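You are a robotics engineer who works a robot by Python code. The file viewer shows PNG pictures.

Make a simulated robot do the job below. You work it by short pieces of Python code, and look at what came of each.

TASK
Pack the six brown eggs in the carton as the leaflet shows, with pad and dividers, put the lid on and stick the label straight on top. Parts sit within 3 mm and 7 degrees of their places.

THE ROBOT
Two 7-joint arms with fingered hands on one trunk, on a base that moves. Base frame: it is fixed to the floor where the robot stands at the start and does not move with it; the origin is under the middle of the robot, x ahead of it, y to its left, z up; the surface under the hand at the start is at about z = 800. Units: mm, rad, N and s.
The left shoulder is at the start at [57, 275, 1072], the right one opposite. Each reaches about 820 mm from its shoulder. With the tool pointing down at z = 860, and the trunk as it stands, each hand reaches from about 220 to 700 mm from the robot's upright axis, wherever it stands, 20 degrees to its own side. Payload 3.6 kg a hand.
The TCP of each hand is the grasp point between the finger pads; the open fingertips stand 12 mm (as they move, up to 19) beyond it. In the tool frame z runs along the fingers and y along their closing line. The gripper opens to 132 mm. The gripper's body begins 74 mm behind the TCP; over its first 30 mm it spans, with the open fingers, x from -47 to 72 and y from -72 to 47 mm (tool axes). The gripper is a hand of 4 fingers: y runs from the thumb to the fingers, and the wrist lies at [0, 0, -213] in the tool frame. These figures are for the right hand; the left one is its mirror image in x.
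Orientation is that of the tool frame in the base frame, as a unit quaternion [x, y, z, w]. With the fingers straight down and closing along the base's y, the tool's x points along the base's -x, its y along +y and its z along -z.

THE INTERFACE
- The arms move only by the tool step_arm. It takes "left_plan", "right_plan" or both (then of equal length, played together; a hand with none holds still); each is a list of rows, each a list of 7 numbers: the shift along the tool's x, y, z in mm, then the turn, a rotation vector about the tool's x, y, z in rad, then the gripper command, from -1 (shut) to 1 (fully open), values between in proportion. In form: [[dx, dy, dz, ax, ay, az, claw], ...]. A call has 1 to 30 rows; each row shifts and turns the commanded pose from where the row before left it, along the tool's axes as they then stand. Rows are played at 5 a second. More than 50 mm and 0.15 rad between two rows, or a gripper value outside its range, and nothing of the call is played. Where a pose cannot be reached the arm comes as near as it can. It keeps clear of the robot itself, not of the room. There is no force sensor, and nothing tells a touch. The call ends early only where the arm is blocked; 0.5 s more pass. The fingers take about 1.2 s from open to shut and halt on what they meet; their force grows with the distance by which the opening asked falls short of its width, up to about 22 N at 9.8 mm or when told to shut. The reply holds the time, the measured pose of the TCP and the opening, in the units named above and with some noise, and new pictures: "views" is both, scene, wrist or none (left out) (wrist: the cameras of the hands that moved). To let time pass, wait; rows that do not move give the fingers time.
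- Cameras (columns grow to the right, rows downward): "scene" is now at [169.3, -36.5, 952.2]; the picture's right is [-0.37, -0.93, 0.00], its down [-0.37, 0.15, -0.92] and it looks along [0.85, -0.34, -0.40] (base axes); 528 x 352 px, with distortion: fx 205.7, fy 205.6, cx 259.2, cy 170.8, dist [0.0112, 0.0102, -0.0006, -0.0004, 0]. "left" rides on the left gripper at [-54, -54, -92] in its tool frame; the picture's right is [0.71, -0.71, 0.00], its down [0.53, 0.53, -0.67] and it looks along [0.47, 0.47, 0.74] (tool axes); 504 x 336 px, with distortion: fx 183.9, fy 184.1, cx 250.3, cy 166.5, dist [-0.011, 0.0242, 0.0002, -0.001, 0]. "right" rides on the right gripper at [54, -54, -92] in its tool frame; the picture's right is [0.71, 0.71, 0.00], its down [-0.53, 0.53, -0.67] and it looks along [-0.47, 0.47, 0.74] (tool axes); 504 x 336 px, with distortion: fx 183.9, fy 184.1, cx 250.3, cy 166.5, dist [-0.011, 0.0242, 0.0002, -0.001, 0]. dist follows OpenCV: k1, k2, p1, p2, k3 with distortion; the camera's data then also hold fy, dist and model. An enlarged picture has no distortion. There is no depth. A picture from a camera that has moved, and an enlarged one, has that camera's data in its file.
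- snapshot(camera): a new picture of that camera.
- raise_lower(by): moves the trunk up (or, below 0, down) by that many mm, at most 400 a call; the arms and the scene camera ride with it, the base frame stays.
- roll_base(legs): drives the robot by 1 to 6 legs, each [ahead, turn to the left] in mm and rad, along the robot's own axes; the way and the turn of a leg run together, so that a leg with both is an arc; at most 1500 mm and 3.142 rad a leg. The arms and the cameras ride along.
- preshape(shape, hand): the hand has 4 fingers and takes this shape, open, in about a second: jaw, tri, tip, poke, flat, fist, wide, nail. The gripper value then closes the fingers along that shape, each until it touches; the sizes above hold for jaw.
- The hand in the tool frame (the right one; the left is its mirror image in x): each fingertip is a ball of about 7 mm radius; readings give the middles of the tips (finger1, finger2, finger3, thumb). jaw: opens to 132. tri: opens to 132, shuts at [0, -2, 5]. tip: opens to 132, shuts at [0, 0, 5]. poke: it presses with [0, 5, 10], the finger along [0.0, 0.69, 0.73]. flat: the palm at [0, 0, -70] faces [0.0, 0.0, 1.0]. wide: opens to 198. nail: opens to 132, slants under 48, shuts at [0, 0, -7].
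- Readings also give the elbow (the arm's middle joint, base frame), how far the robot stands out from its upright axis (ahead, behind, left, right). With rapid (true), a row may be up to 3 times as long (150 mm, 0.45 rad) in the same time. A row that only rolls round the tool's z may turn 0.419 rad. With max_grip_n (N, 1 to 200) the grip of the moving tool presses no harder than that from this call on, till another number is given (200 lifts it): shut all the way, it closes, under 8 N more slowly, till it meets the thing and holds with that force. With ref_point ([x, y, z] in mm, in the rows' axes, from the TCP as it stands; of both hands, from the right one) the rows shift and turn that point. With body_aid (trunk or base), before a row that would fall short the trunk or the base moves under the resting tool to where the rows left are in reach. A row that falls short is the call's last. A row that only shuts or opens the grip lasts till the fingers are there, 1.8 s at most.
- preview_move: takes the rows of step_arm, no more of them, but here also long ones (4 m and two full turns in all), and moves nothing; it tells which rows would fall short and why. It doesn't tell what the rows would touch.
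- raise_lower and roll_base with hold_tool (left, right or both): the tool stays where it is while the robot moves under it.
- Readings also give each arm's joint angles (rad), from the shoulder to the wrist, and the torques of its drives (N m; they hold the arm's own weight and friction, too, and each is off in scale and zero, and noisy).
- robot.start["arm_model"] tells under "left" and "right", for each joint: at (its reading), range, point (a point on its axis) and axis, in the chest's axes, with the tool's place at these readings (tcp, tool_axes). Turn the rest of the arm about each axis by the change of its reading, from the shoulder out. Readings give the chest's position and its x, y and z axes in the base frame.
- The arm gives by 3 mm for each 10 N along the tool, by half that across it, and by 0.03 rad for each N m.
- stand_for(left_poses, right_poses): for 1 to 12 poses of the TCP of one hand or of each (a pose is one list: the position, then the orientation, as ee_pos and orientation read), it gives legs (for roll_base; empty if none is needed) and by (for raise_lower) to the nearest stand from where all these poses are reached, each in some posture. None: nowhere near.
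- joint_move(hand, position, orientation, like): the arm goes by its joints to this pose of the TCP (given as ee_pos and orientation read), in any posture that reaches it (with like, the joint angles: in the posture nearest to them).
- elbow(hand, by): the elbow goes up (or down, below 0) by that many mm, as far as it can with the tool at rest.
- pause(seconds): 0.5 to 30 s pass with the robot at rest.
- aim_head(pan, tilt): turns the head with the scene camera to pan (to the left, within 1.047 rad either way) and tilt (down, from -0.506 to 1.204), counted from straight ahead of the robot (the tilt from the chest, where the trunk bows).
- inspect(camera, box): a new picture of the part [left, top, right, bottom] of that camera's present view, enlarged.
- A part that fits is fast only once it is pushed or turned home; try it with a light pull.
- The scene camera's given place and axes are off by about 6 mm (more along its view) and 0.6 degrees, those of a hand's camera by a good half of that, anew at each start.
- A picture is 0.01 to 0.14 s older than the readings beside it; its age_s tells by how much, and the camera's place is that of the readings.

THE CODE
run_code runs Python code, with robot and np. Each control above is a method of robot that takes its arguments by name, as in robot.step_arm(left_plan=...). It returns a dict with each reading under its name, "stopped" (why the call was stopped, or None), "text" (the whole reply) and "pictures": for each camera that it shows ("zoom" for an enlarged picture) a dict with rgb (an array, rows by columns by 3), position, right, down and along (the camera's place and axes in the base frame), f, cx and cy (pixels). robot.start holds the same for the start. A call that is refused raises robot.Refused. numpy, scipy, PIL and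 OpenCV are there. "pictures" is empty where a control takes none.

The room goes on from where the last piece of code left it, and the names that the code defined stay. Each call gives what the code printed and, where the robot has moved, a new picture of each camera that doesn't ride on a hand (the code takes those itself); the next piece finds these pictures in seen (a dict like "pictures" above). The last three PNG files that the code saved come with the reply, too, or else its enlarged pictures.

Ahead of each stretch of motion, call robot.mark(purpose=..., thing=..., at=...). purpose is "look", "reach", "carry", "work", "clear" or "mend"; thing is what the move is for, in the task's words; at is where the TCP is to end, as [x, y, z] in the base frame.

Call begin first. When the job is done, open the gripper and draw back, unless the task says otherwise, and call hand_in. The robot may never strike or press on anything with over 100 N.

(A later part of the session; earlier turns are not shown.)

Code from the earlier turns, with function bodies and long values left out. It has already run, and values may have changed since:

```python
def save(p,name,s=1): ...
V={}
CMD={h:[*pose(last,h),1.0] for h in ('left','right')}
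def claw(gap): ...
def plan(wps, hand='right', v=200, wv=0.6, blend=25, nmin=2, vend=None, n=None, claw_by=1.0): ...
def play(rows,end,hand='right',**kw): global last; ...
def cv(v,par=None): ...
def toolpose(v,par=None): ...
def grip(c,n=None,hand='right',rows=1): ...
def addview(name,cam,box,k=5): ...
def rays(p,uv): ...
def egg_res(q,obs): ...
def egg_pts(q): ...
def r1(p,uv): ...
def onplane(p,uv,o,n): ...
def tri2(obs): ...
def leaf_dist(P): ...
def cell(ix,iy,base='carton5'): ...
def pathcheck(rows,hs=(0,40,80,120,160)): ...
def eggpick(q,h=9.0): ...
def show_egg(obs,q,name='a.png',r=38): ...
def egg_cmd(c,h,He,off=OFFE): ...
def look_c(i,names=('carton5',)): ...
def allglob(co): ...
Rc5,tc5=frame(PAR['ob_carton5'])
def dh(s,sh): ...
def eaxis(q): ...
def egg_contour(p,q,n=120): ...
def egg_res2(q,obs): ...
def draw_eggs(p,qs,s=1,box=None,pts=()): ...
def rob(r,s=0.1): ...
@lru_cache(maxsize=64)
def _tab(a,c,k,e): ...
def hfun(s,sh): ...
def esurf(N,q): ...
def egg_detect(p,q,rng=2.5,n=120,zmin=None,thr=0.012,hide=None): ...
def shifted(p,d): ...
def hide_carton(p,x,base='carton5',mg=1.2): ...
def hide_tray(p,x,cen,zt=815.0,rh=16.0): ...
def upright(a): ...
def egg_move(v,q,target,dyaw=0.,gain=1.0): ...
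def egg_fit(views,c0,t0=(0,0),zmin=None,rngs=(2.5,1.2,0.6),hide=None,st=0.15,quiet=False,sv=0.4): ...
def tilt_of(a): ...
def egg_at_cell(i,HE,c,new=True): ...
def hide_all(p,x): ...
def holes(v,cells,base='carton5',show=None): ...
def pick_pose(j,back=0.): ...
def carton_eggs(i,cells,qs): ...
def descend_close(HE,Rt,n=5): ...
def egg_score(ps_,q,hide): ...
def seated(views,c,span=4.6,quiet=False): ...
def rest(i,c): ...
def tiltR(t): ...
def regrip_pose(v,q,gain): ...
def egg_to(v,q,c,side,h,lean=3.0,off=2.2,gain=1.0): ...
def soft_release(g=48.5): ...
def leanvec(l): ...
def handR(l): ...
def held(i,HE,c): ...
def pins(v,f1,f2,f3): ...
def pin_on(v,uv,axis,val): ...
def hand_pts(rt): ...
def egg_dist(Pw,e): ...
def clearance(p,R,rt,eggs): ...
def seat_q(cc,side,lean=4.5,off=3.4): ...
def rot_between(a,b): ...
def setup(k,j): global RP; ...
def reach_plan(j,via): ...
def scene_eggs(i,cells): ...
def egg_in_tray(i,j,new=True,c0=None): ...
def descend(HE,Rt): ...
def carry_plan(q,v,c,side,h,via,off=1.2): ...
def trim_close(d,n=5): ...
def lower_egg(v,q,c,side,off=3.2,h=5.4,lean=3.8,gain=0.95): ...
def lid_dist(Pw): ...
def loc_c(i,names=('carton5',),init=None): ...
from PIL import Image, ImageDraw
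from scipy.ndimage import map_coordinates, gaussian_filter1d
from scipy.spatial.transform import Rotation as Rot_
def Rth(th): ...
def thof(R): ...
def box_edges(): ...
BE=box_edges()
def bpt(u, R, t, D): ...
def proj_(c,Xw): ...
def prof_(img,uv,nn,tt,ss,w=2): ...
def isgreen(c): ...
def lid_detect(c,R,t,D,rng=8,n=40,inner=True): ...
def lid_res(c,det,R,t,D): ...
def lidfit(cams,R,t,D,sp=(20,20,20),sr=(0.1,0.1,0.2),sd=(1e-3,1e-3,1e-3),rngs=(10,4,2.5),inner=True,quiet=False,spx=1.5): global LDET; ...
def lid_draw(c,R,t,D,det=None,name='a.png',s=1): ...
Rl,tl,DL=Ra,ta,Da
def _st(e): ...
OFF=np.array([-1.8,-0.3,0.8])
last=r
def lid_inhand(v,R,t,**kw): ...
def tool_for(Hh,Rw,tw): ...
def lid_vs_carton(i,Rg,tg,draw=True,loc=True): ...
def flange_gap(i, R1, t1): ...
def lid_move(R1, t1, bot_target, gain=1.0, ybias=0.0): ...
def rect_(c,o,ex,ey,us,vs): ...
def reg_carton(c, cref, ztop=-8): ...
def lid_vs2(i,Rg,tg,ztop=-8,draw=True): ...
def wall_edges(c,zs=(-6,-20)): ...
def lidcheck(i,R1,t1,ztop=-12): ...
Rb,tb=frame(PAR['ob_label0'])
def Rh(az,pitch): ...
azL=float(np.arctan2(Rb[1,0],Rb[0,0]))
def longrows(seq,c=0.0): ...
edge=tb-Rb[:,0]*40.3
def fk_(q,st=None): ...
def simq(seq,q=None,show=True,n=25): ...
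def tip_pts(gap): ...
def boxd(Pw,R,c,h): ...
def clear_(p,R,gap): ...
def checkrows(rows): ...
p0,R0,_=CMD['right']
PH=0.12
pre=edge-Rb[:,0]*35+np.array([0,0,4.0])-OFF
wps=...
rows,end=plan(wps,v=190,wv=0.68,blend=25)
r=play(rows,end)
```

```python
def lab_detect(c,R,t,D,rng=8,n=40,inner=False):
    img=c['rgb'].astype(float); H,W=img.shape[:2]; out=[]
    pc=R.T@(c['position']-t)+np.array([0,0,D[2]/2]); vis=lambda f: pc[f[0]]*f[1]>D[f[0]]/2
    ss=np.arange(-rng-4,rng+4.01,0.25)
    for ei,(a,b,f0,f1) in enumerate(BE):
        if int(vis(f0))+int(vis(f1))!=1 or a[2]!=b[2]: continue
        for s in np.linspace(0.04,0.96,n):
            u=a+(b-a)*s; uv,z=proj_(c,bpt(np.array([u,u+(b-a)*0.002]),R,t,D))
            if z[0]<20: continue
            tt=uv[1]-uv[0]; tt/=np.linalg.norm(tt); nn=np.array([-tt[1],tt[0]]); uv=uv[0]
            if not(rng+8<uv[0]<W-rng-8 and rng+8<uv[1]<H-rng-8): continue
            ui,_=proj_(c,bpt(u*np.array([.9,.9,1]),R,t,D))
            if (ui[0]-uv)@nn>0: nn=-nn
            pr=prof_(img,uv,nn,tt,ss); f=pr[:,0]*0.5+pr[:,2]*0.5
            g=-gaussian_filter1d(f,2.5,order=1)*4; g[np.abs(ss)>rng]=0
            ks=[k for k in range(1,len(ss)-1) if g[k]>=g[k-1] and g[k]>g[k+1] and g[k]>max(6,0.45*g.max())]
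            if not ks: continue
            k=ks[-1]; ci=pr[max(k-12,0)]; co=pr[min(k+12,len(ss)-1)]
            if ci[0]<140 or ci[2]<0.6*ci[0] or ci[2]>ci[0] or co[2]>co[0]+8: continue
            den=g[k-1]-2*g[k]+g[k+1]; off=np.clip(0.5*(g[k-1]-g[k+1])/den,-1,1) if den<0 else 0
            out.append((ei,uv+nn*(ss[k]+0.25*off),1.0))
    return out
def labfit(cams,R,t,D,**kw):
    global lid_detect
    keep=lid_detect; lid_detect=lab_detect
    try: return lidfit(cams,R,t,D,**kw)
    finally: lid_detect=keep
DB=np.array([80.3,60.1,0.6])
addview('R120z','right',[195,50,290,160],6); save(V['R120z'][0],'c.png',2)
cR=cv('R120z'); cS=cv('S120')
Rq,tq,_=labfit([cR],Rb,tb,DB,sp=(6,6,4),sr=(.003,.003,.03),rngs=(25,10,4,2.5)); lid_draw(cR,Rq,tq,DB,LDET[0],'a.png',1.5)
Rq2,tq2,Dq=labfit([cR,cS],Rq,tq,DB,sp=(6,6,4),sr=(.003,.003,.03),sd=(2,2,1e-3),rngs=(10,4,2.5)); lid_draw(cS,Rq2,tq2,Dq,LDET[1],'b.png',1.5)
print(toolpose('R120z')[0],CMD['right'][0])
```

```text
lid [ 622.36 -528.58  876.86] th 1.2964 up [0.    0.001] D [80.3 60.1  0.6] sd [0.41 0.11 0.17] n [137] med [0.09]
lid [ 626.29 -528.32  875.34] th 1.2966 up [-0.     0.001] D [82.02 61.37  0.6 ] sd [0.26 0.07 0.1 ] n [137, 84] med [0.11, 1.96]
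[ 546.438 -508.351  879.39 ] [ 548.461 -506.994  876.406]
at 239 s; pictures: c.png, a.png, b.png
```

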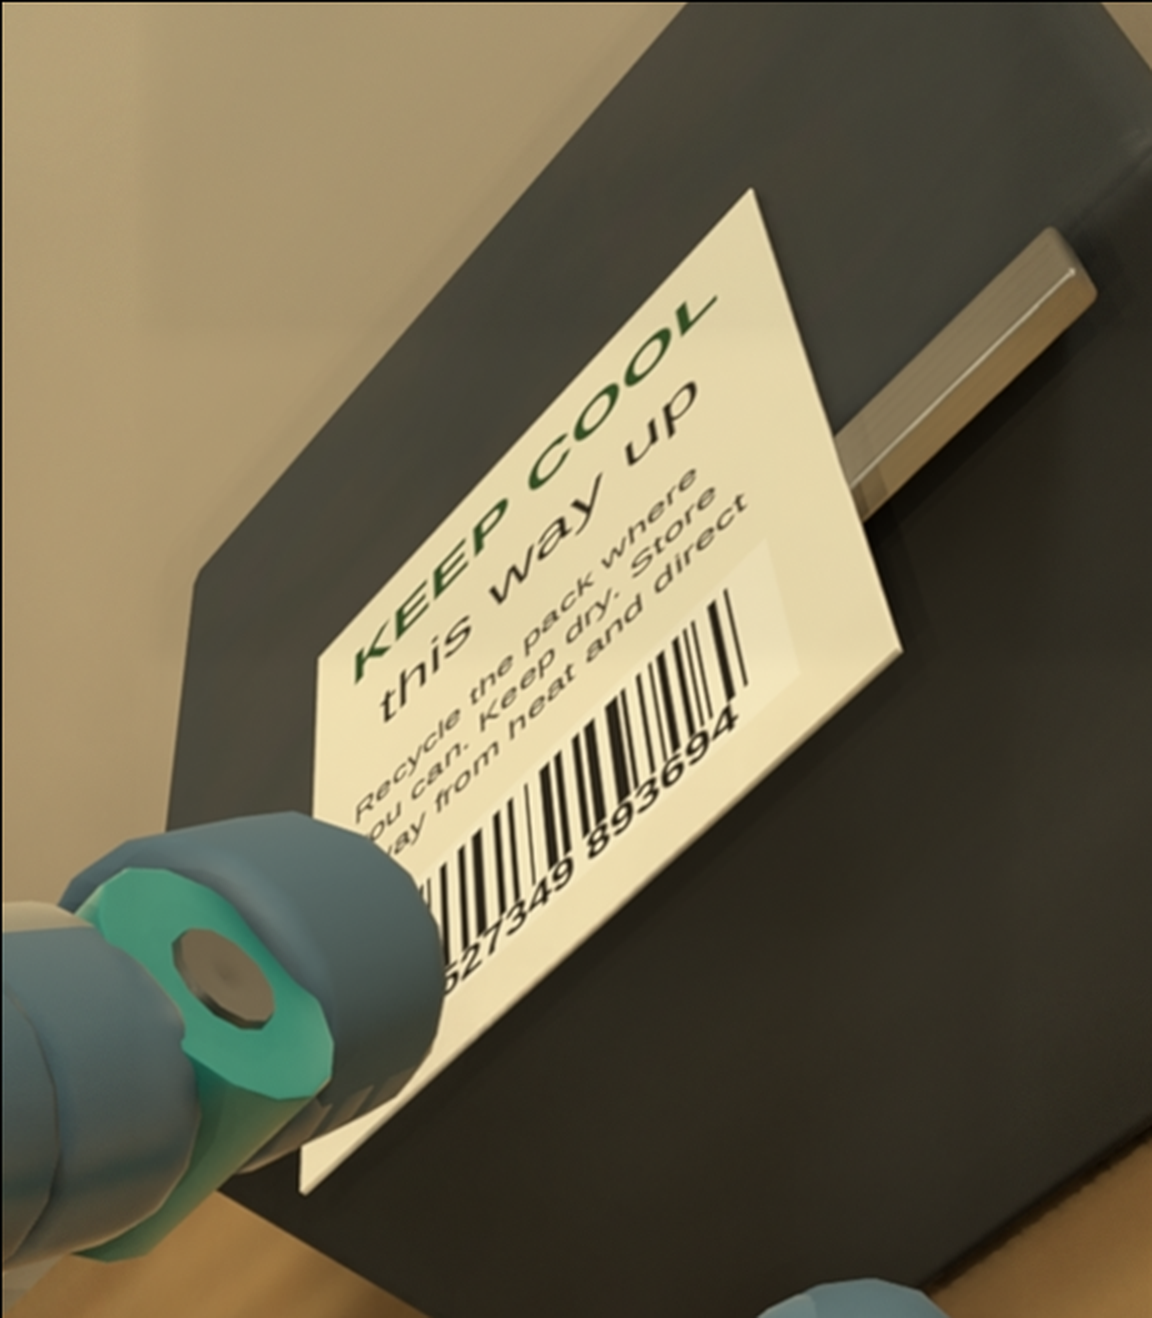

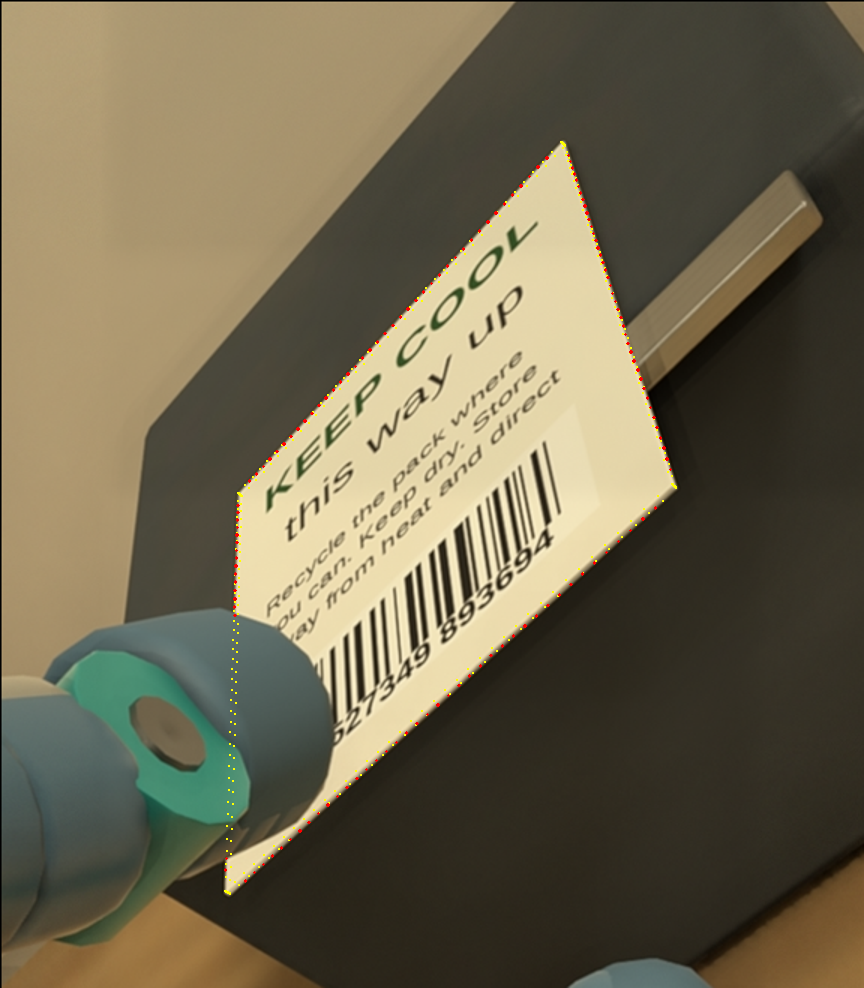

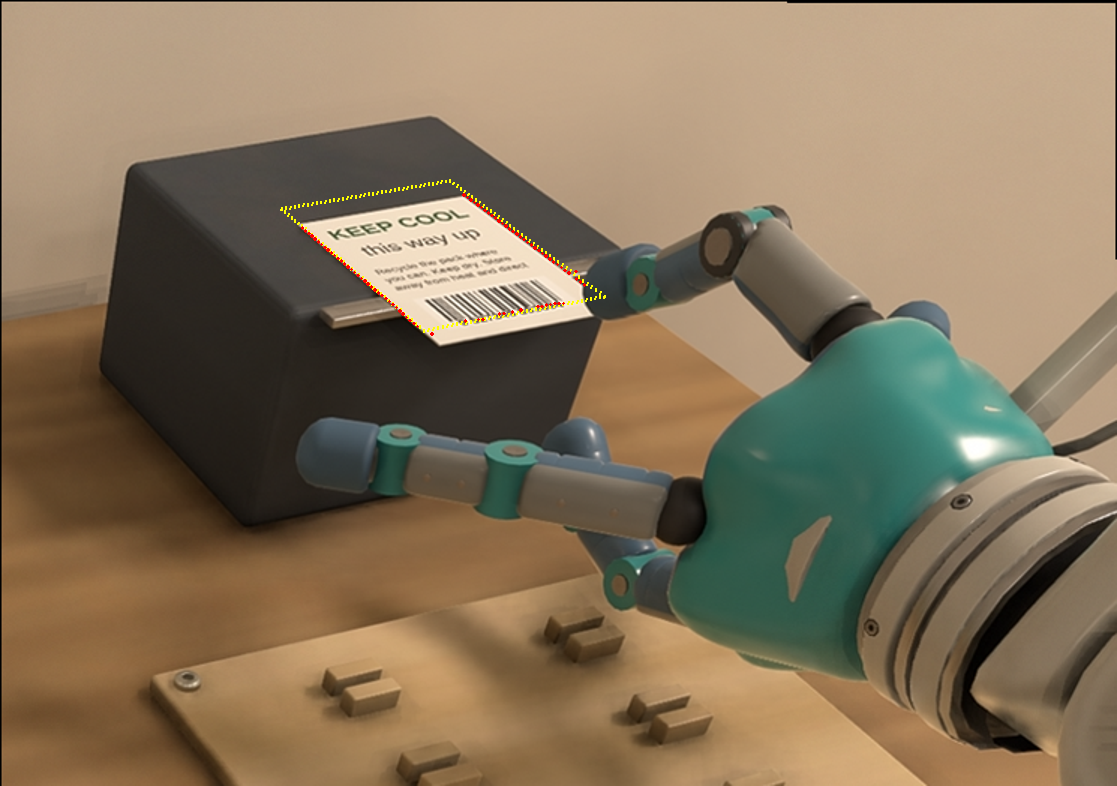

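```python
def sim2d(cases,T=2.2,dt=4e-5):
    # cases: dict arrays: a0 (start tilt), inset, mul, muf, and a function path(t)->(dx,dz,dphi) per case
    a0,ins,mul,muf,path=cases; n=len(a0); L=80.;Rr=8.3; g=9810.; I=L*L/12
    th=a0.copy(); x=L/2*np.cos(th); z=L/2*np.sin(th); vx=np.zeros(n);vz=np.zeros(n);w=np.zeros(n)
    ex=(L-ins)*np.cos(th)+Rr*np.sin(th); ez=(L-ins)*np.sin(th)-Rr*np.cos(th)
    k=3e5; cd=250.; S=np.zeros((3,n))
    for it in range(int(T/dt)):
        t=it*dt
        if it%25==0: P0=path(t); P1=path(t+25*dt); Vp=[(b-a)/(25*dt) for a,b in zip(P0,P1)]; t0=t
        cx=ex+P0[0]+Vp[0]*(t-t0); cz=ez+P0[1]+Vp[1]*(t-t0)
        ux,uz=np.cos(th),np.sin(th); Fx=np.zeros(n);Fz=np.full(n,-g);M=np.zeros(n)
        for j in range(3):
            if j<2:
                s=(-L/2,L/2)[j]; rx,rz=s*ux,s*uz; pen=-(z+rz); nx=0.;nz=1.; svx=0;svz=0; mu=mul
            else:
                s=np.clip((cx-x)*ux+(cz-z)*uz,-L/2,L/2); rx,rz=s*ux,s*uz; dx=x+rx-cx; dz=z+rz-cz; d=np.hypot(dx,dz); nx=dx/d; nz=dz/d; pen=Rr-d
                svx=Vp[0]-Vp[2]*Rr*nz; svz=Vp[1]+Vp[2]*Rr*nx; mu=muf
            px=vx-w*rz-svx; pz=vz+w*rx-svz; vn=px*nx+pz*nz; vt=px*nz-pz*nx
            N=np.where(pen>0,np.maximum(k*pen-cd*vn,0),0)
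            S[j]+=vt*dt; ft=-k*S[j]-cd*vt; ft2=np.clip(ft,-mu*N,mu*N); S[j]=np.where(ft2!=ft,-ft2/k,S[j])
            fx=N*nx+ft2*nz; fz=N*nz-ft2*nx; Fx+=fx;Fz+=fz;M+=rx*fz-rz*fx
        vx+=Fx*dt;vz+=Fz*dt;w+=M/I*dt;x+=vx*dt;z+=vz*dt;th+=w*dt
    return x-L/2,np.degrees(th)
MUS=[(0.3,1.0),(0.5,1.0),(0.8,1.0),(0.3,1.5),(0.5,1.5),(0.8,1.5),(0.5,2.0),(1.0,2.0)]
STR=[]
for a in(27,35,45):
    for ins in(4,7):
        STR.append(('pull a%d ins%d'%(a,ins),a,ins,0,60))
        STR.append(('roll a%d ins%d'%(a,ins),a,ins,45,60))
sm=lambda u:np.clip(u,0,1)**2*(3-2*np.clip(u,0,1))
A0=np.radians([s[1] for s in STR for m in MUS]); INS=np.array([s[2] for s in STR for m in MUS],float); RO=np.radians([s[3] for s in STR for m in MUS])
def path_(t):
    u=sm((t-0.05)/1.1); a=A0+(np.radians(15)-A0)*u*(RO>0); ph=RO*u
    l=80-INS+8.3*(ph-(a-A0))*(RO>0)
    dx=l*np.cos(a)+8.3*np.sin(a)-((80-INS)*np.cos(A0)+8.3*np.sin(A0)); dz=l*np.sin(a)-8.3*np.cos(a)-((80-INS)*np.sin(A0)-8.3*np.cos(A0))
    return dx+45*sm((t-1.1)/0.8),dz,ph
import time; t_=time.time()
dx_,th_=sim2d((A0,INS,np.array([m[0] for s in STR for m in MUS]),np.array([m[1] for s in STR for m in MUS]),path_),T=2.1,dt=1e-4)
print(time.time()-t_,MUS)
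for i,s in enumerate(STR): print(s[0],np.round(dx_[i*8:i*8+8],1),np.round(th_[i*8:i*8+8]).astype(int))
```

```text
8.627371311187744 [(0.3, 1.0), (0.5, 1.0), (0.8, 1.0), (0.3, 1.5), (0.5, 1.5), (0.8, 1.5), (0.5, 2.0), (1.0, 2.0)]
pull a27 ins4 [40.6  1.4 -0.3 40.6 40.6 40.6 40.6 40.6] [27  0  0 27 27 27 27 27]
roll a27 ins4 [-0.8 -0.1 -0.  -0.2 -0.  -0.   0.1 -0. ] [0 0 0 0 0 0 0 0]
pull a27 ins7 [40.6 39.7 -0.2 40.6 40.6 40.6 40.6 40.6] [27 27  0 27 27 27 27 27]
roll a27 ins7 [43.7 -0.1 -0.  43.7 43.6 43.6 43.6 43.6] [15  0  0 15 15 15 15 15]
pull a35 ins4 [-3.8 -2.5 -1.2 37.8 37.8 37.6 37.8 37.8] [ 0  0  0 35 35 35 35 35]
roll a35 ins4 [-0.9 -0.1 -0.  -0.4 -0.1 -0.   0.  -0. ] [0 0 0 0 0 0 0 0]
pull a35 ins7 [-3.2 -2.3 -0.8 37.8 37.8 37.7 37.8 37.8] [ 0  0  0 35 35 35 35 35]
roll a35 ins7 [-0.6 -0.1 -0.  43.7 43.7 -0.  43.7 -0. ] [ 0  0  0 15 15  0 15  0]
pull a45 ins4 [-6.2 -3.7 -3.5 30.6 -3.5 -3.4 33.3 30.9] [ 0  0  0 43  0  0 45 43]
roll a45 ins4 [-2.2 -0.2 -0.  -0.6 -0.1 -0.  -0.  -0. ] [0 0 0 0 0 0 0 0]
pull a45 ins7 [-5.6 -3.4 -3.1 32.6 -3.3 -3.  33.3 33.2] [ 0  0  0 44  0  0 45 45]
roll a45 ins7 [-0.7 -0.1 -0.  -0.2 -0.  -0.   0.1 -0. ] [0 0 0 0 0 0 0 0]
at 239 s; pictures: none, as the robot has not moved
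```

```python
Ms=[];Ts=[]
for k in V:
    if k[0]=='R' and k[1:].isdigit() and int(k[1:])>=40:
        try:
            c=cv(k); p,Rt=toolpose(k)
            Ms.append(Rot_.from_matrix(Rt.T@np.c_[c['right'],c['down'],c['along']]).as_quat()); Ts.append(Rt.T@(c['position']-p))
        except Exception as e: pass
MT=np.mean(Ts,0); MRot=Rot_.from_quat(Ms).mean().as_matrix(); print(len(Ts),MT,np.std(Ts,0))
def cam_tool(v):
    c=dict(cv(v)); c['position']=MT; c['right'],c['down'],c['along']=MRot.T; return c
def to_tool(v,R,t):
    c=cv(v); C=np.c_[c['right'],c['down'],c['along']]; M=MRot@C.T
    return M@R, MT+M@(t-c['position'])
DB=np.array([80.1,60.1,0.6])
Rq,tq,_=labfit([cR],Rq,tq,DB,sp=(6,6,4),sr=(.02,.02,.03),rngs=(10,4,2.5))
Rh_,th_=to_tool('R120z',Rq,tq); e_=th_-Rh_[:,0]*40.05-Rh_[:,2]*0.3
print('edge in tool',e_,'axes',np.round(Rh_,3))
# check the mount on the fingertips
ct=cam_tool('R120'); im=Image.fromarray(ct['rgb'].astype(np.uint8)); d=ImageDraw.Draw(im)
for tp in last['right_fingertips']:
    tp=np.array(tp); 
    if abs(tp[0])>50: continue
    E=tp+np.array([0,np.sign(tp[1])*1.7,2.5])
    for q,rr,col in((tp,7,(255,0,0)),(E,8.3,(255,255,0))):
        uv,z=proj_(ct,q); dd=(q-MT)/np.linalg.norm(q-MT); a=np.cross(dd,[1,0,0]); a/=np.linalg.norm(a); b=np.cross(dd,a)
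        an=np.linspace(0,6.283,60); cu,_=proj_(ct,q[None]+rr*(np.cos(an)[:,None]*a+np.sin(an)[:,None]*b)); d.line([tuple(x) for x in cu],fill=col)
im.crop((380,500,980,1050)).resize((1200,1100),Image.LANCZOS).save('a.png')
```

```text
76 [ 59.41  -54.199 -97.26 ] [0. 0. 0.]
lid [ 622.27 -528.58  876.88] th 1.2958 up [-0.001  0.002] D [80.1 60.1  0.6] sd [0.46 0.12 0.2 ] n [137] med [0.09]
edge in tool [-0.964 -1.855 38.487] axes [[ 0.004 -1.    -0.002]
 [-0.123  0.001 -0.992]
 [ 0.992  0.004 -0.123]]
at 239 s; pictures: a.png
```

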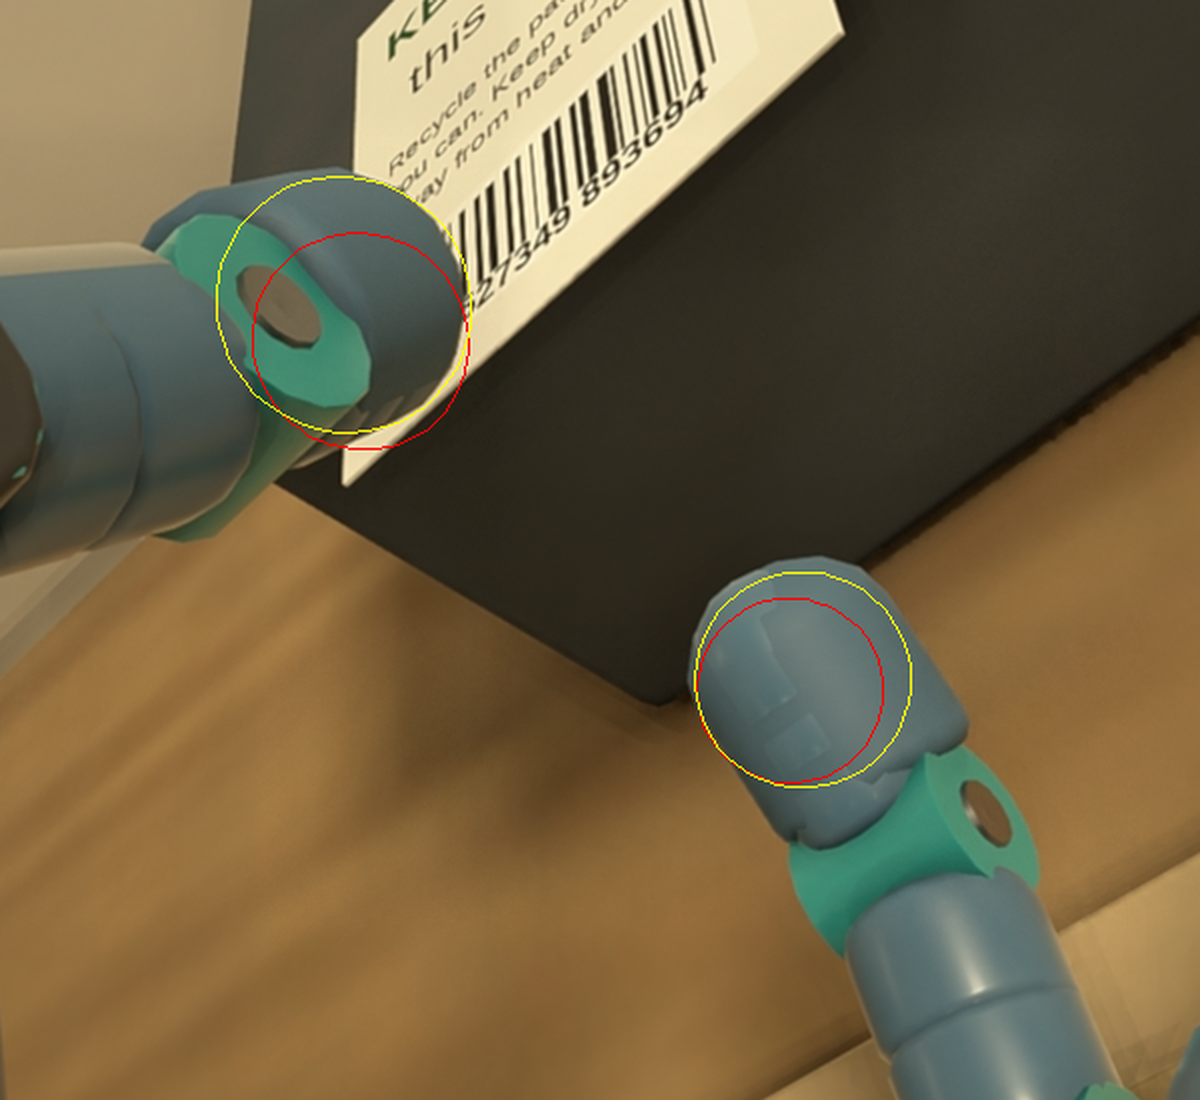

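```python
p0,R0,_=CMD['right']; g=p0+R0@np.array([-1.0,-2.55,37.0])
rows,end=plan([(g,None,claw(18))],v=80); checkrows(rows[-1:]) if False else None
r=play(rows,end)
def lab_in(i,Rh_,th_,box=[165,50,310,200],draw='a.png',rngs=(25,10,4,2.5),sr=(.03,.05,.05),sp=(5,5,4)):
    v='R%d'%i; addview(v,'right',box,6); c=cam_tool(v)
    Rh_,th_,_=labfit([c],Rh_,th_,DB,sp=sp,sr=sr,rngs=rngs,quiet=True)
    e_=th_-Rh_[:,0]*40.05-Rh_[:,2]*0.3; rs=np.abs(lid_res(c,LDET[0],Rh_,th_,DB))
    print(' edge in tool',np.round(e_,2),'long',np.round(Rh_[:,0],3),'cross',np.round(Rh_[:,1],3),'n',len(rs),'med %.2f'%np.median(rs))
    if draw: lid_draw(c,Rh_,th_,DB,LDET[0],draw,1.3)
    return Rh_,th_
Rh_,th_=lab_in(121,Rh_,th_-np.array([-1.0,-2.55,37.0]))
addview('S121','scene',[300,60,385,120],6); save(V['S121'][0],'b.png',2)
```

```text
t 240.0 stopped None | pos [ 582.6 -518.1  874.7] err [-1.8 -2.1  0.2] roterr [0.001 0.002 0.002] gap 17.7
  tips [[94.1, 0.0, -8.1], [-0.6, 16.6, 5.6], [-92.5, -0.1, -7.0], [-0.2, -16.1, 4.5]] q [0.38, 1.215, -1.464, 1.632, -0.981, -1.22, -0.581] elbow [262.3, -559.5, 1153.6]
["right joints allow a turn about the tool's z of: [3.84, -2.618]"]
 edge in tool [-0.98  0.76  1.6 ] long [ 0.003 -0.123  0.992] cross [-1.     0.001  0.003] n 136 med 0.14
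at 240 s; pictures: scene, a.png, b.png
```

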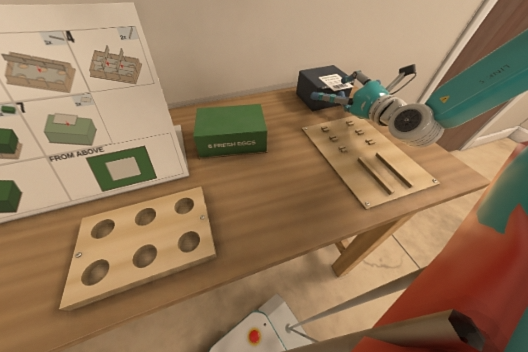

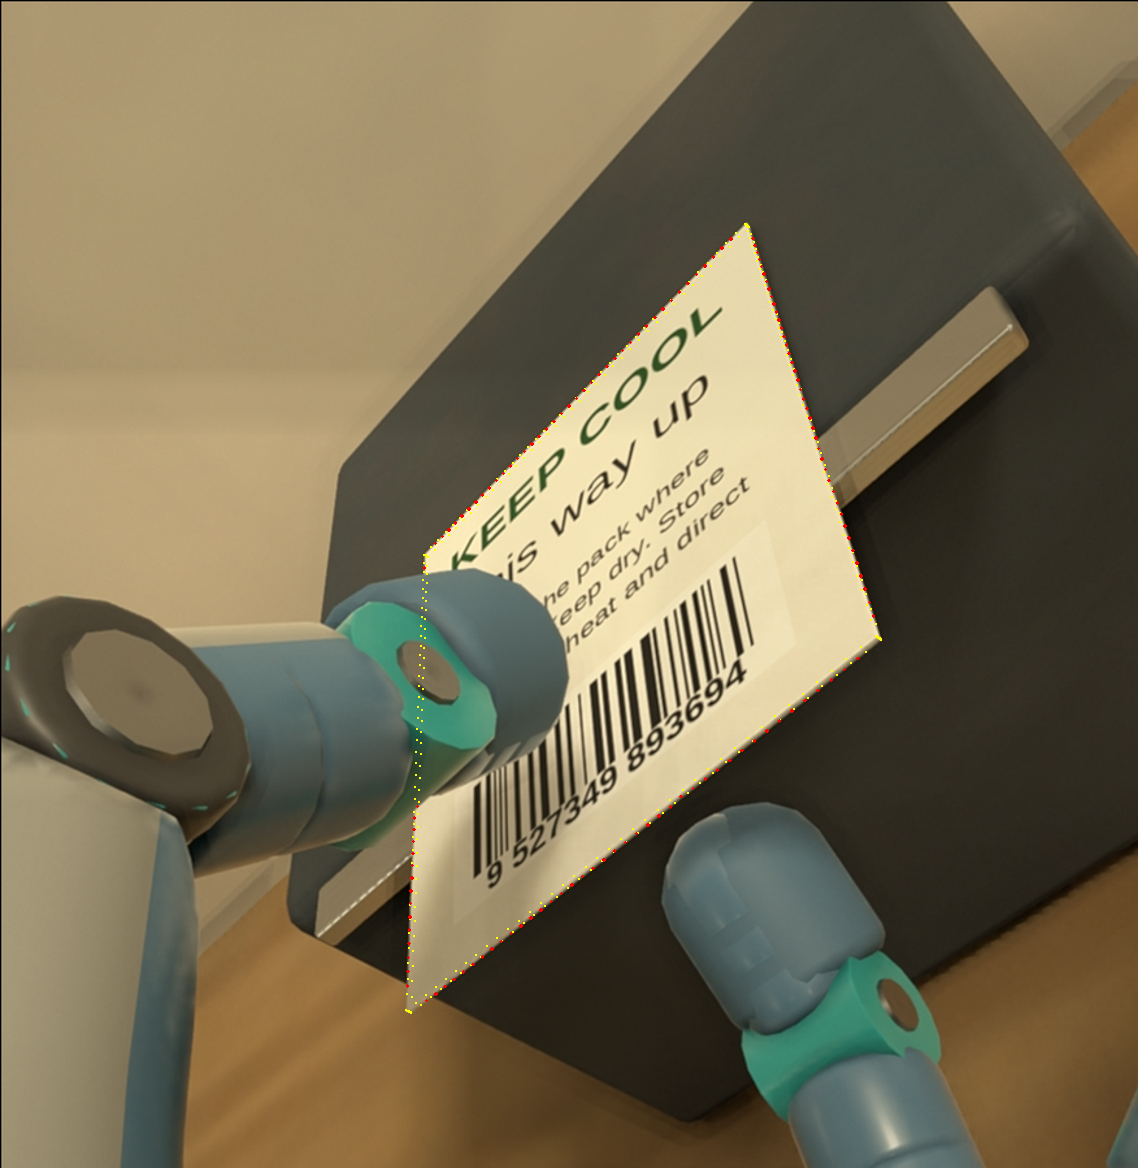

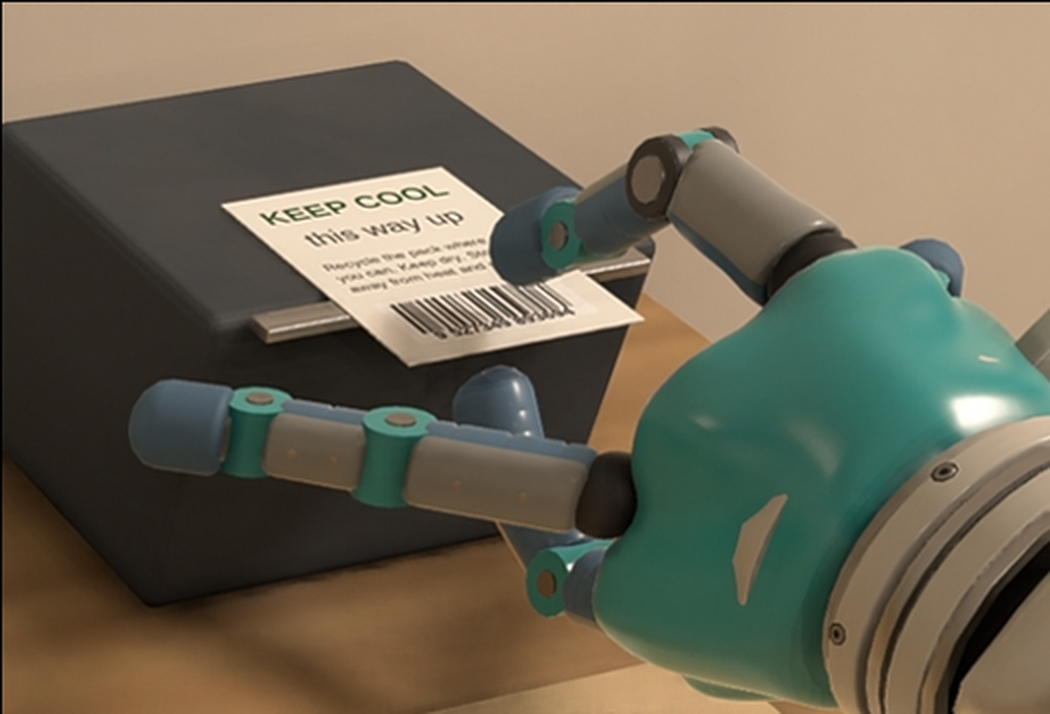

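```python
r=grip(-1,6)
Rh_,th_=lab_in(122,Rh_,th_)
addview('S122','scene',[300,60,385,120],6); save(V['S122'][0],'b.png',2)
```

```text
t 241.1 stopped None | pos [ 583.1 -518.5  875.1] err [-1.3 -2.5  0.6] roterr [0.001 0.002 0.002] gap 0.0
  tips [[93.5, -0.1, -5.5], [-0.2, 5.7, 5.2], [-91.9, 0.5, -5.8], [-0.3, -4.7, 5.3]] q [0.382, 1.216, -1.463, 1.632, -0.981, -1.22, -0.581] elbow [262.3, -559.5, 1153.6]
["right joints allow a turn about the tool's z of: [3.84, -2.618]"]
 edge in tool [-0.77  0.83  1.33] long [ 0.003 -0.125  0.992] cross [-1.     0.002  0.003] n 140 med 0.14
at 241 s; pictures: scene, a.png, b.png
```

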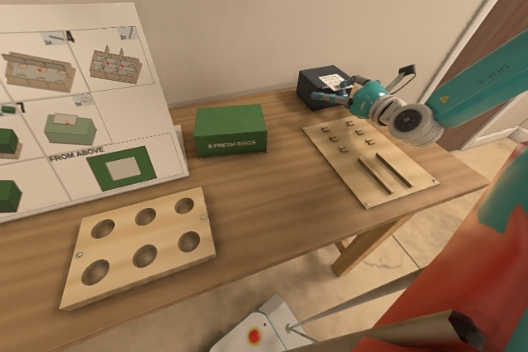

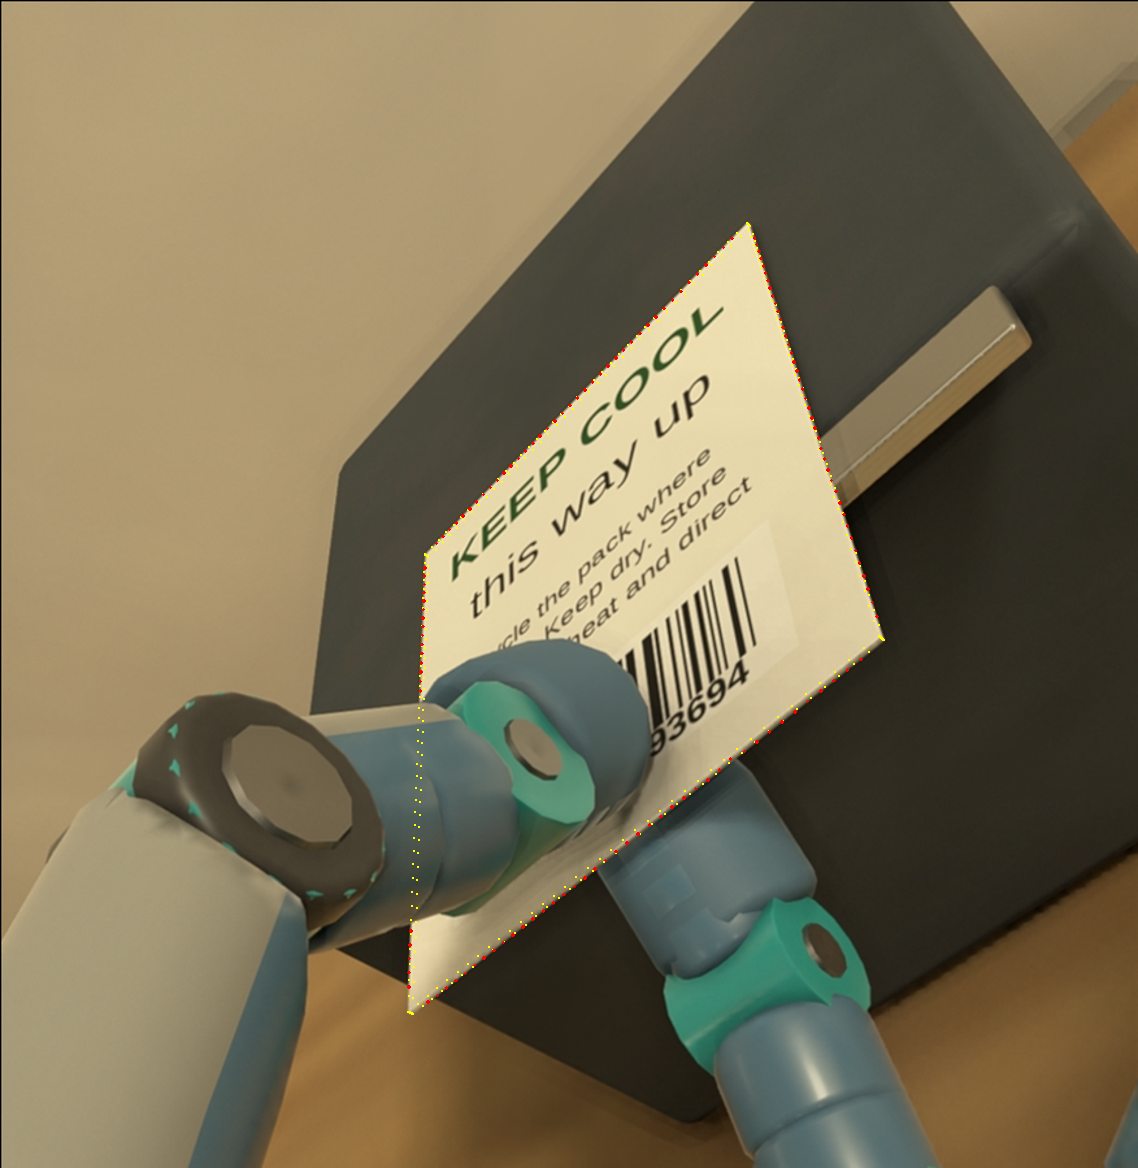

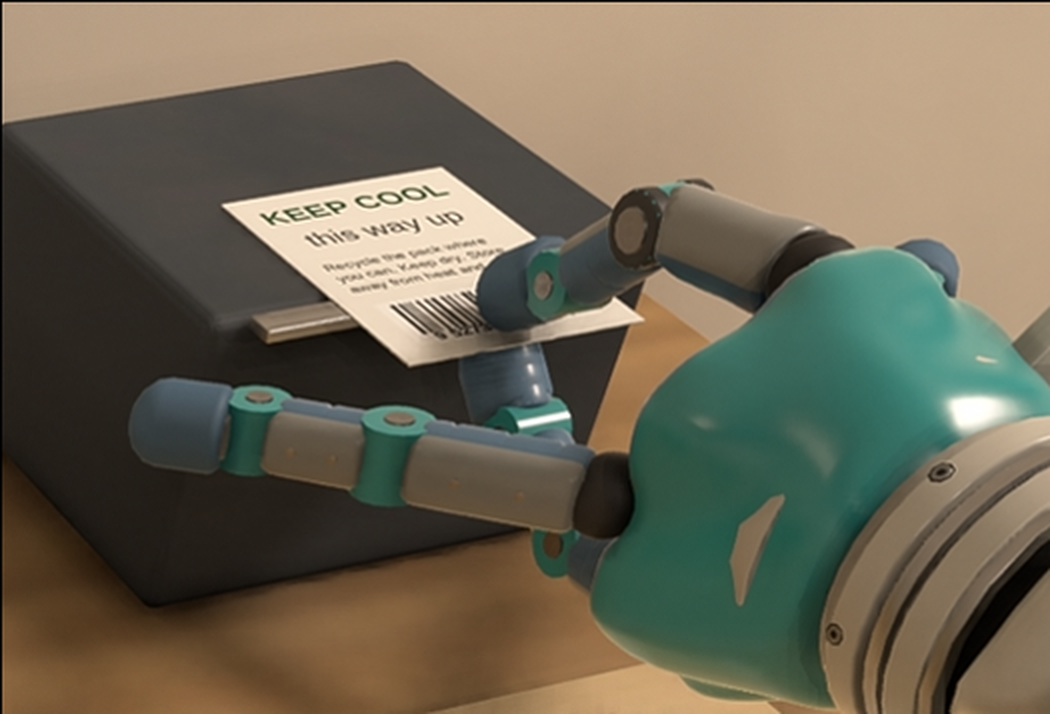

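```python
p0,R0,_=CMD['right']
robot.mark(purpose='carry',thing='label',at=[635.0,-241.0,900.0])
rows,end=plan([(p0-Rb[:,0]*2+np.array([0,0,6.]),None,None),(p0-Rb[:,0]*8+np.array([0,0,28.]),None,None)],v=45,blend=4)
r=play(rows,end)
Rg=np.array([[0,-1,0],[0,0,-1],[1,0,0.]]); 
addview('R123a','right',[110,0,400,260],4); save(V['R123a'][0],'c.png')
addview('S123','scene',[300,45,385,115],6); save(V['S123'][0],'b.png',2)
```

```text
t 242.6 stopped None | pos [ 575.8 -513.9  904.3] err [-0.9 -0.1  1.8] roterr [0.001 0.002 0.002] gap 0.0
  tips [[80.2, 0.2, 2.8], [-0.2, 5.7, 5.2], [-78.8, 0.5, 2.8], [-0.3, -4.7, 5.3]] q [0.379, 1.299, -1.447, 1.765, -0.953, -1.237, -0.634] elbow [255.9, -572.3, 1172.7]
["right joints allow a turn about the tool's z of: [3.84, -2.793]"]
at 243 s; pictures: scene, c.png, b.png
```

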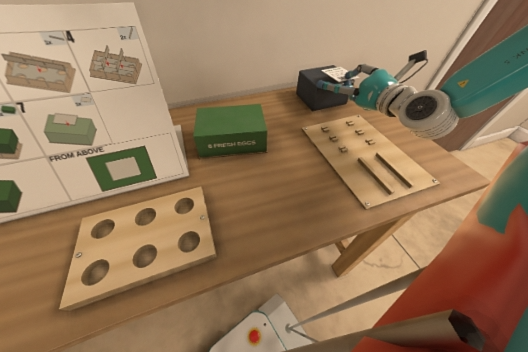

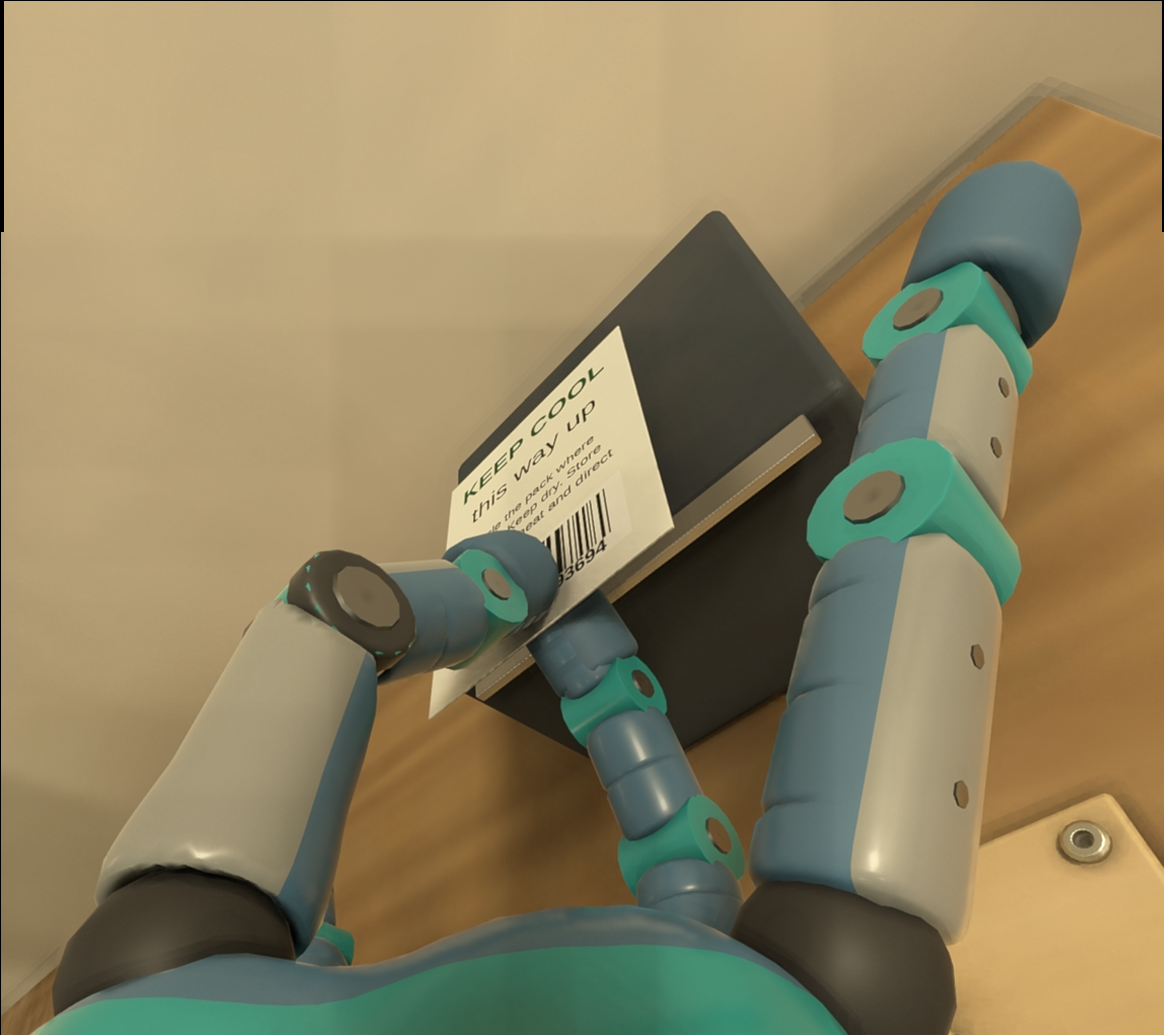

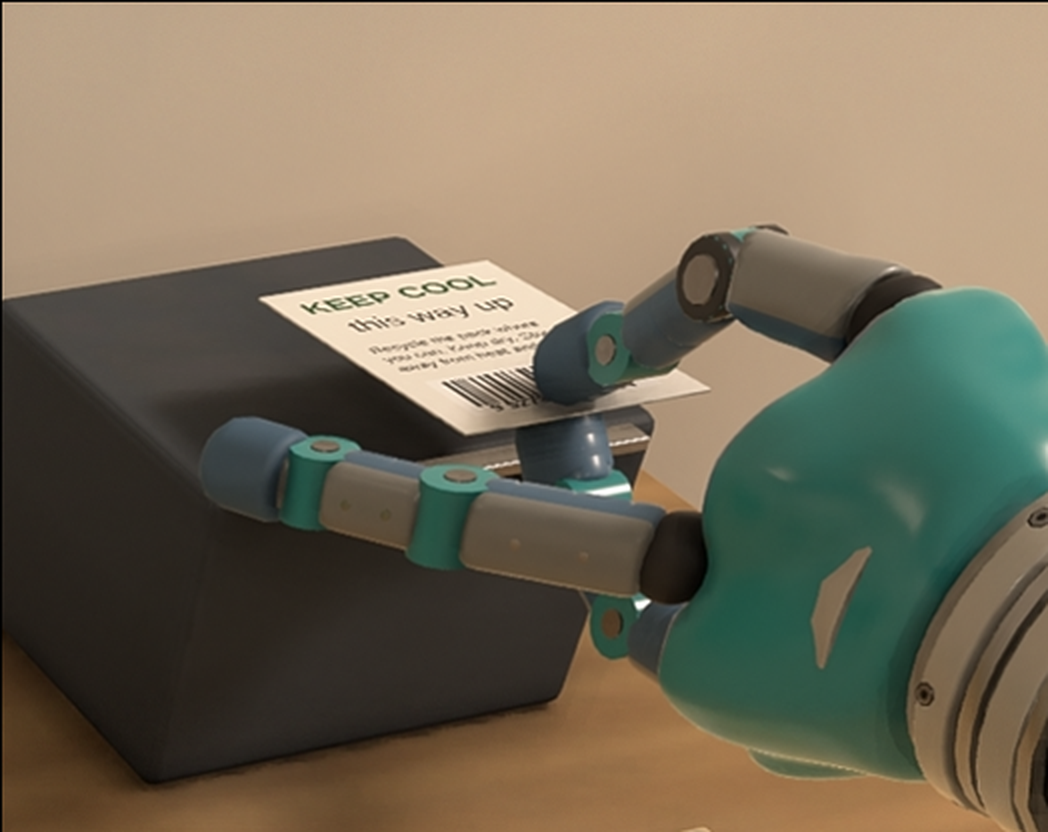

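```python
Rg=Rot_.from_rotvec([-0.1,0,0]).as_matrix()@Rh_; e0=th_-Rh_[:,0]*40.05; tg=e0+Rg[:,0]*40.05
print(np.round(Rg[:,0],3))
Rh_,th_=lab_in(123,Rg,tg,rngs=(30,12,4,2.5),sr=(.05,.1,.05))
addview('C123','scene',[170,70,300,180],6)
for v in('C120','C123'):
    c=cv(v); R2,t2,_=lidfit([c],Rc5,np.array([tc5[0],tc5[1],861.9]),DL,sp=(5,5,5),sr=(.003,.003,.05),rngs=(12,5,2.5))
    print('  in carton frame',np.round(Rc5.T@(t2-tc5),2))
```

```text
[ 0.003 -0.025  1.   ]
 edge in tool [-0.71  0.69  0.54] long [ 0.002 -0.063  0.998] cross [-1.     0.002  0.003] n 127 med 0.06
lid [ 649.75 -214.42  862.68] th -0.4808 up [ 0. -0.] D [155.62 107.23  61.65] sd [0.06 0.2  0.16] n [280] med [0.07]
  in carton frame [ 0.28  0.73 36.26]
lid [ 649.69 -214.43  862.67] th -0.4807 up [ 0. -0.] D [155.62 107.23  61.65] sd [0.06 0.2  0.16] n [280] med [0.06]
  in carton frame [ 0.32  0.69 36.25]
at 243 s; pictures: a.png
```

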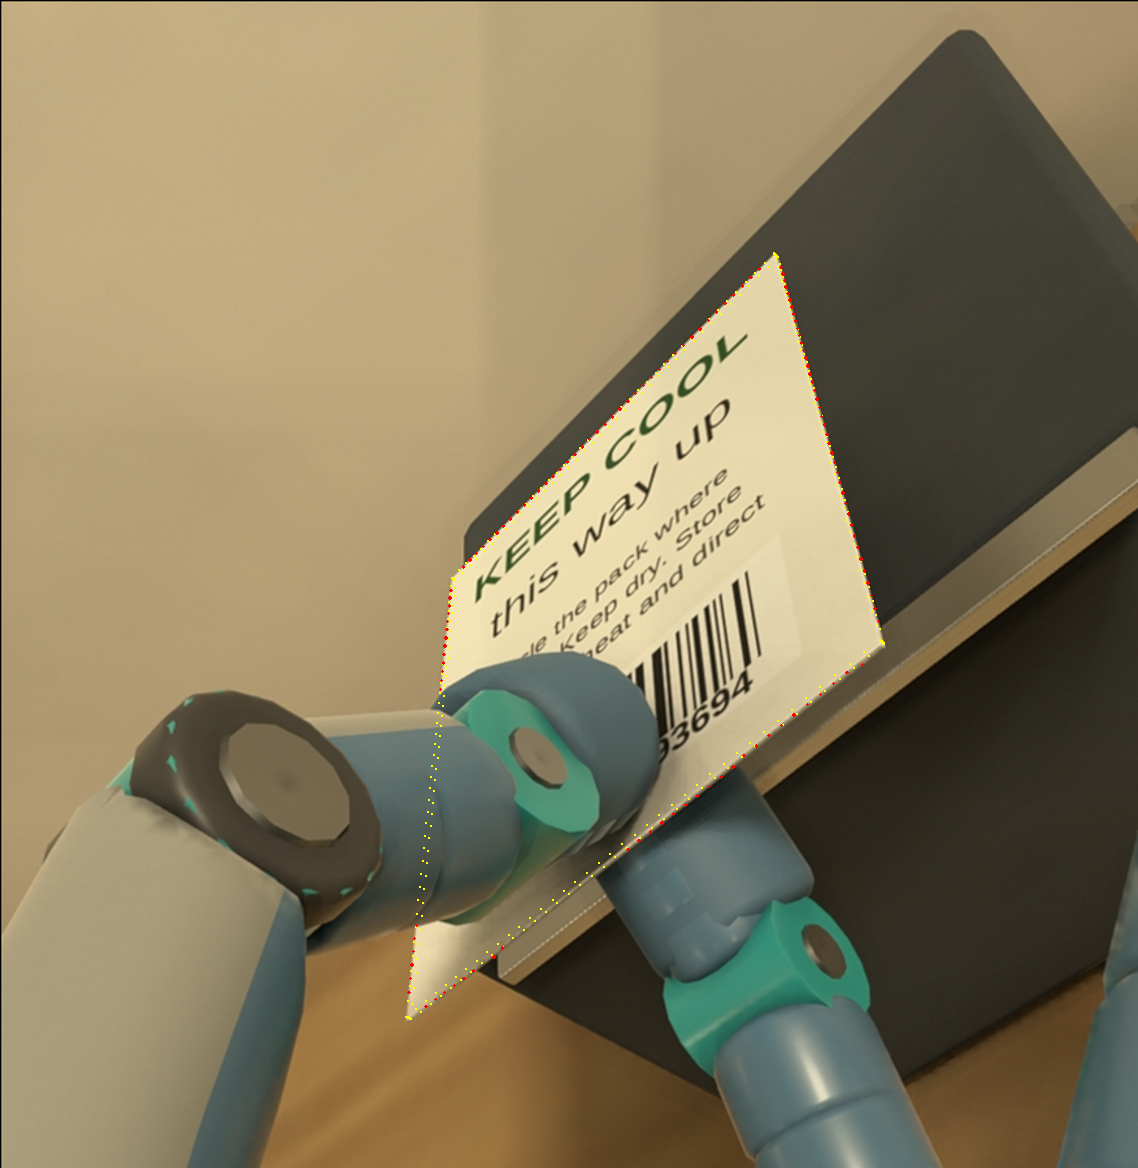

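```python
RL,tL=R2,t2
def onx(v,uv,x,s=1):
    c=cam_tool(v); uv=np.array(uv,float)/s; ry=c['along']+(uv[0]-c['cx'])/c['f']*c['right']+(uv[1]-c['cy'])/c['f']*c['down']; k=(x-MT[0])/ry[0]; return (MT+k*ry)[1:]
data=[('R122',(533,749),(287,785),1.3,(-4.7,5.3)),('R121',(428,671),(139,692),1.3,(-16.1,4.5)),('R120',(519,652),(326,670),1,(-20.8,5.9)),('R109',(450,610),(236,633),1,(-30.9,4.1)),('R111',(392,368),(275,477),1,(-58.6,6.6)),('R110',(317,314),(305,484),1,(-73.1,4.9))]
for xx in(7.5,9):
  for v,d_,m_,s,tp in data:
    D_=onx(v,d_,xx,s); M_=onx(v,m_,xx+0.8,s); tp=np.array(tp); a=tp-D_; b=D_-M_
    print(xx,v,'distal',np.round(D_,1),'mid',np.round(M_,1),'L3 %.1f ang %.0f  L2 %.1f ang %.0f'%(np.hypot(*a),np.degrees(np.arctan2(a[0],a[1])),np.hypot(*b),np.degrees(np.arctan2(b[0],b[1]))))
```

```text
7.5 R122 distal [-15.9  -8.4] mid [-33.8 -30.3] L3 17.7 ang 39  L2 28.3 ang 39
7.5 R121 distal [-25.9  -8.7] mid [-43.4 -30.8] L3 16.5 ang 37  L2 28.2 ang 38
7.5 R120 distal [-30.4  -8.8] mid [-46.8 -31.6] L3 17.5 ang 33  L2 28.2 ang 36
7.5 R109 distal [-39.  -10.5] mid [-53.8 -34. ] L3 16.7 ang 29  L2 27.7 ang 32
7.5 R111 distal [-61.1 -11.1] mid [-61.6 -38.9] L3 17.9 ang 8  L2 27.8 ang 1
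7.5 R110 distal [-69.7 -11.5] mid [-59.6 -37.5] L3 16.8 ang -12  L2 27.9 ang -21
9 R122 distal [-17. -11.] mid [-34.4 -32.3] L3 20.4 ang 37  L2 27.5 ang 39
9 R121 distal [-26.8 -11.2] mid [-43.7 -32.8] L3 19.0 ang 34  L2 27.4 ang 38
9 R120 distal [-31.1 -11.3] mid [-47.1 -33.6] L3 20.1 ang 31  L2 27.4 ang 36
9 R109 distal [-39.5 -13. ] mid [-53.8 -35.9] L3 19.2 ang 27  L2 27.0 ang 32
9 R111 distal [-60.9 -13.6] mid [-61.4 -40.6] L3 20.3 ang 7  L2 27.0 ang 1
9 R110 distal [-69.2 -14. ] mid [-59.5 -39.3] L3 19.3 ang -12  L2 27.1 ang -21
at 243 s; pictures: none, as the robot has not moved
```

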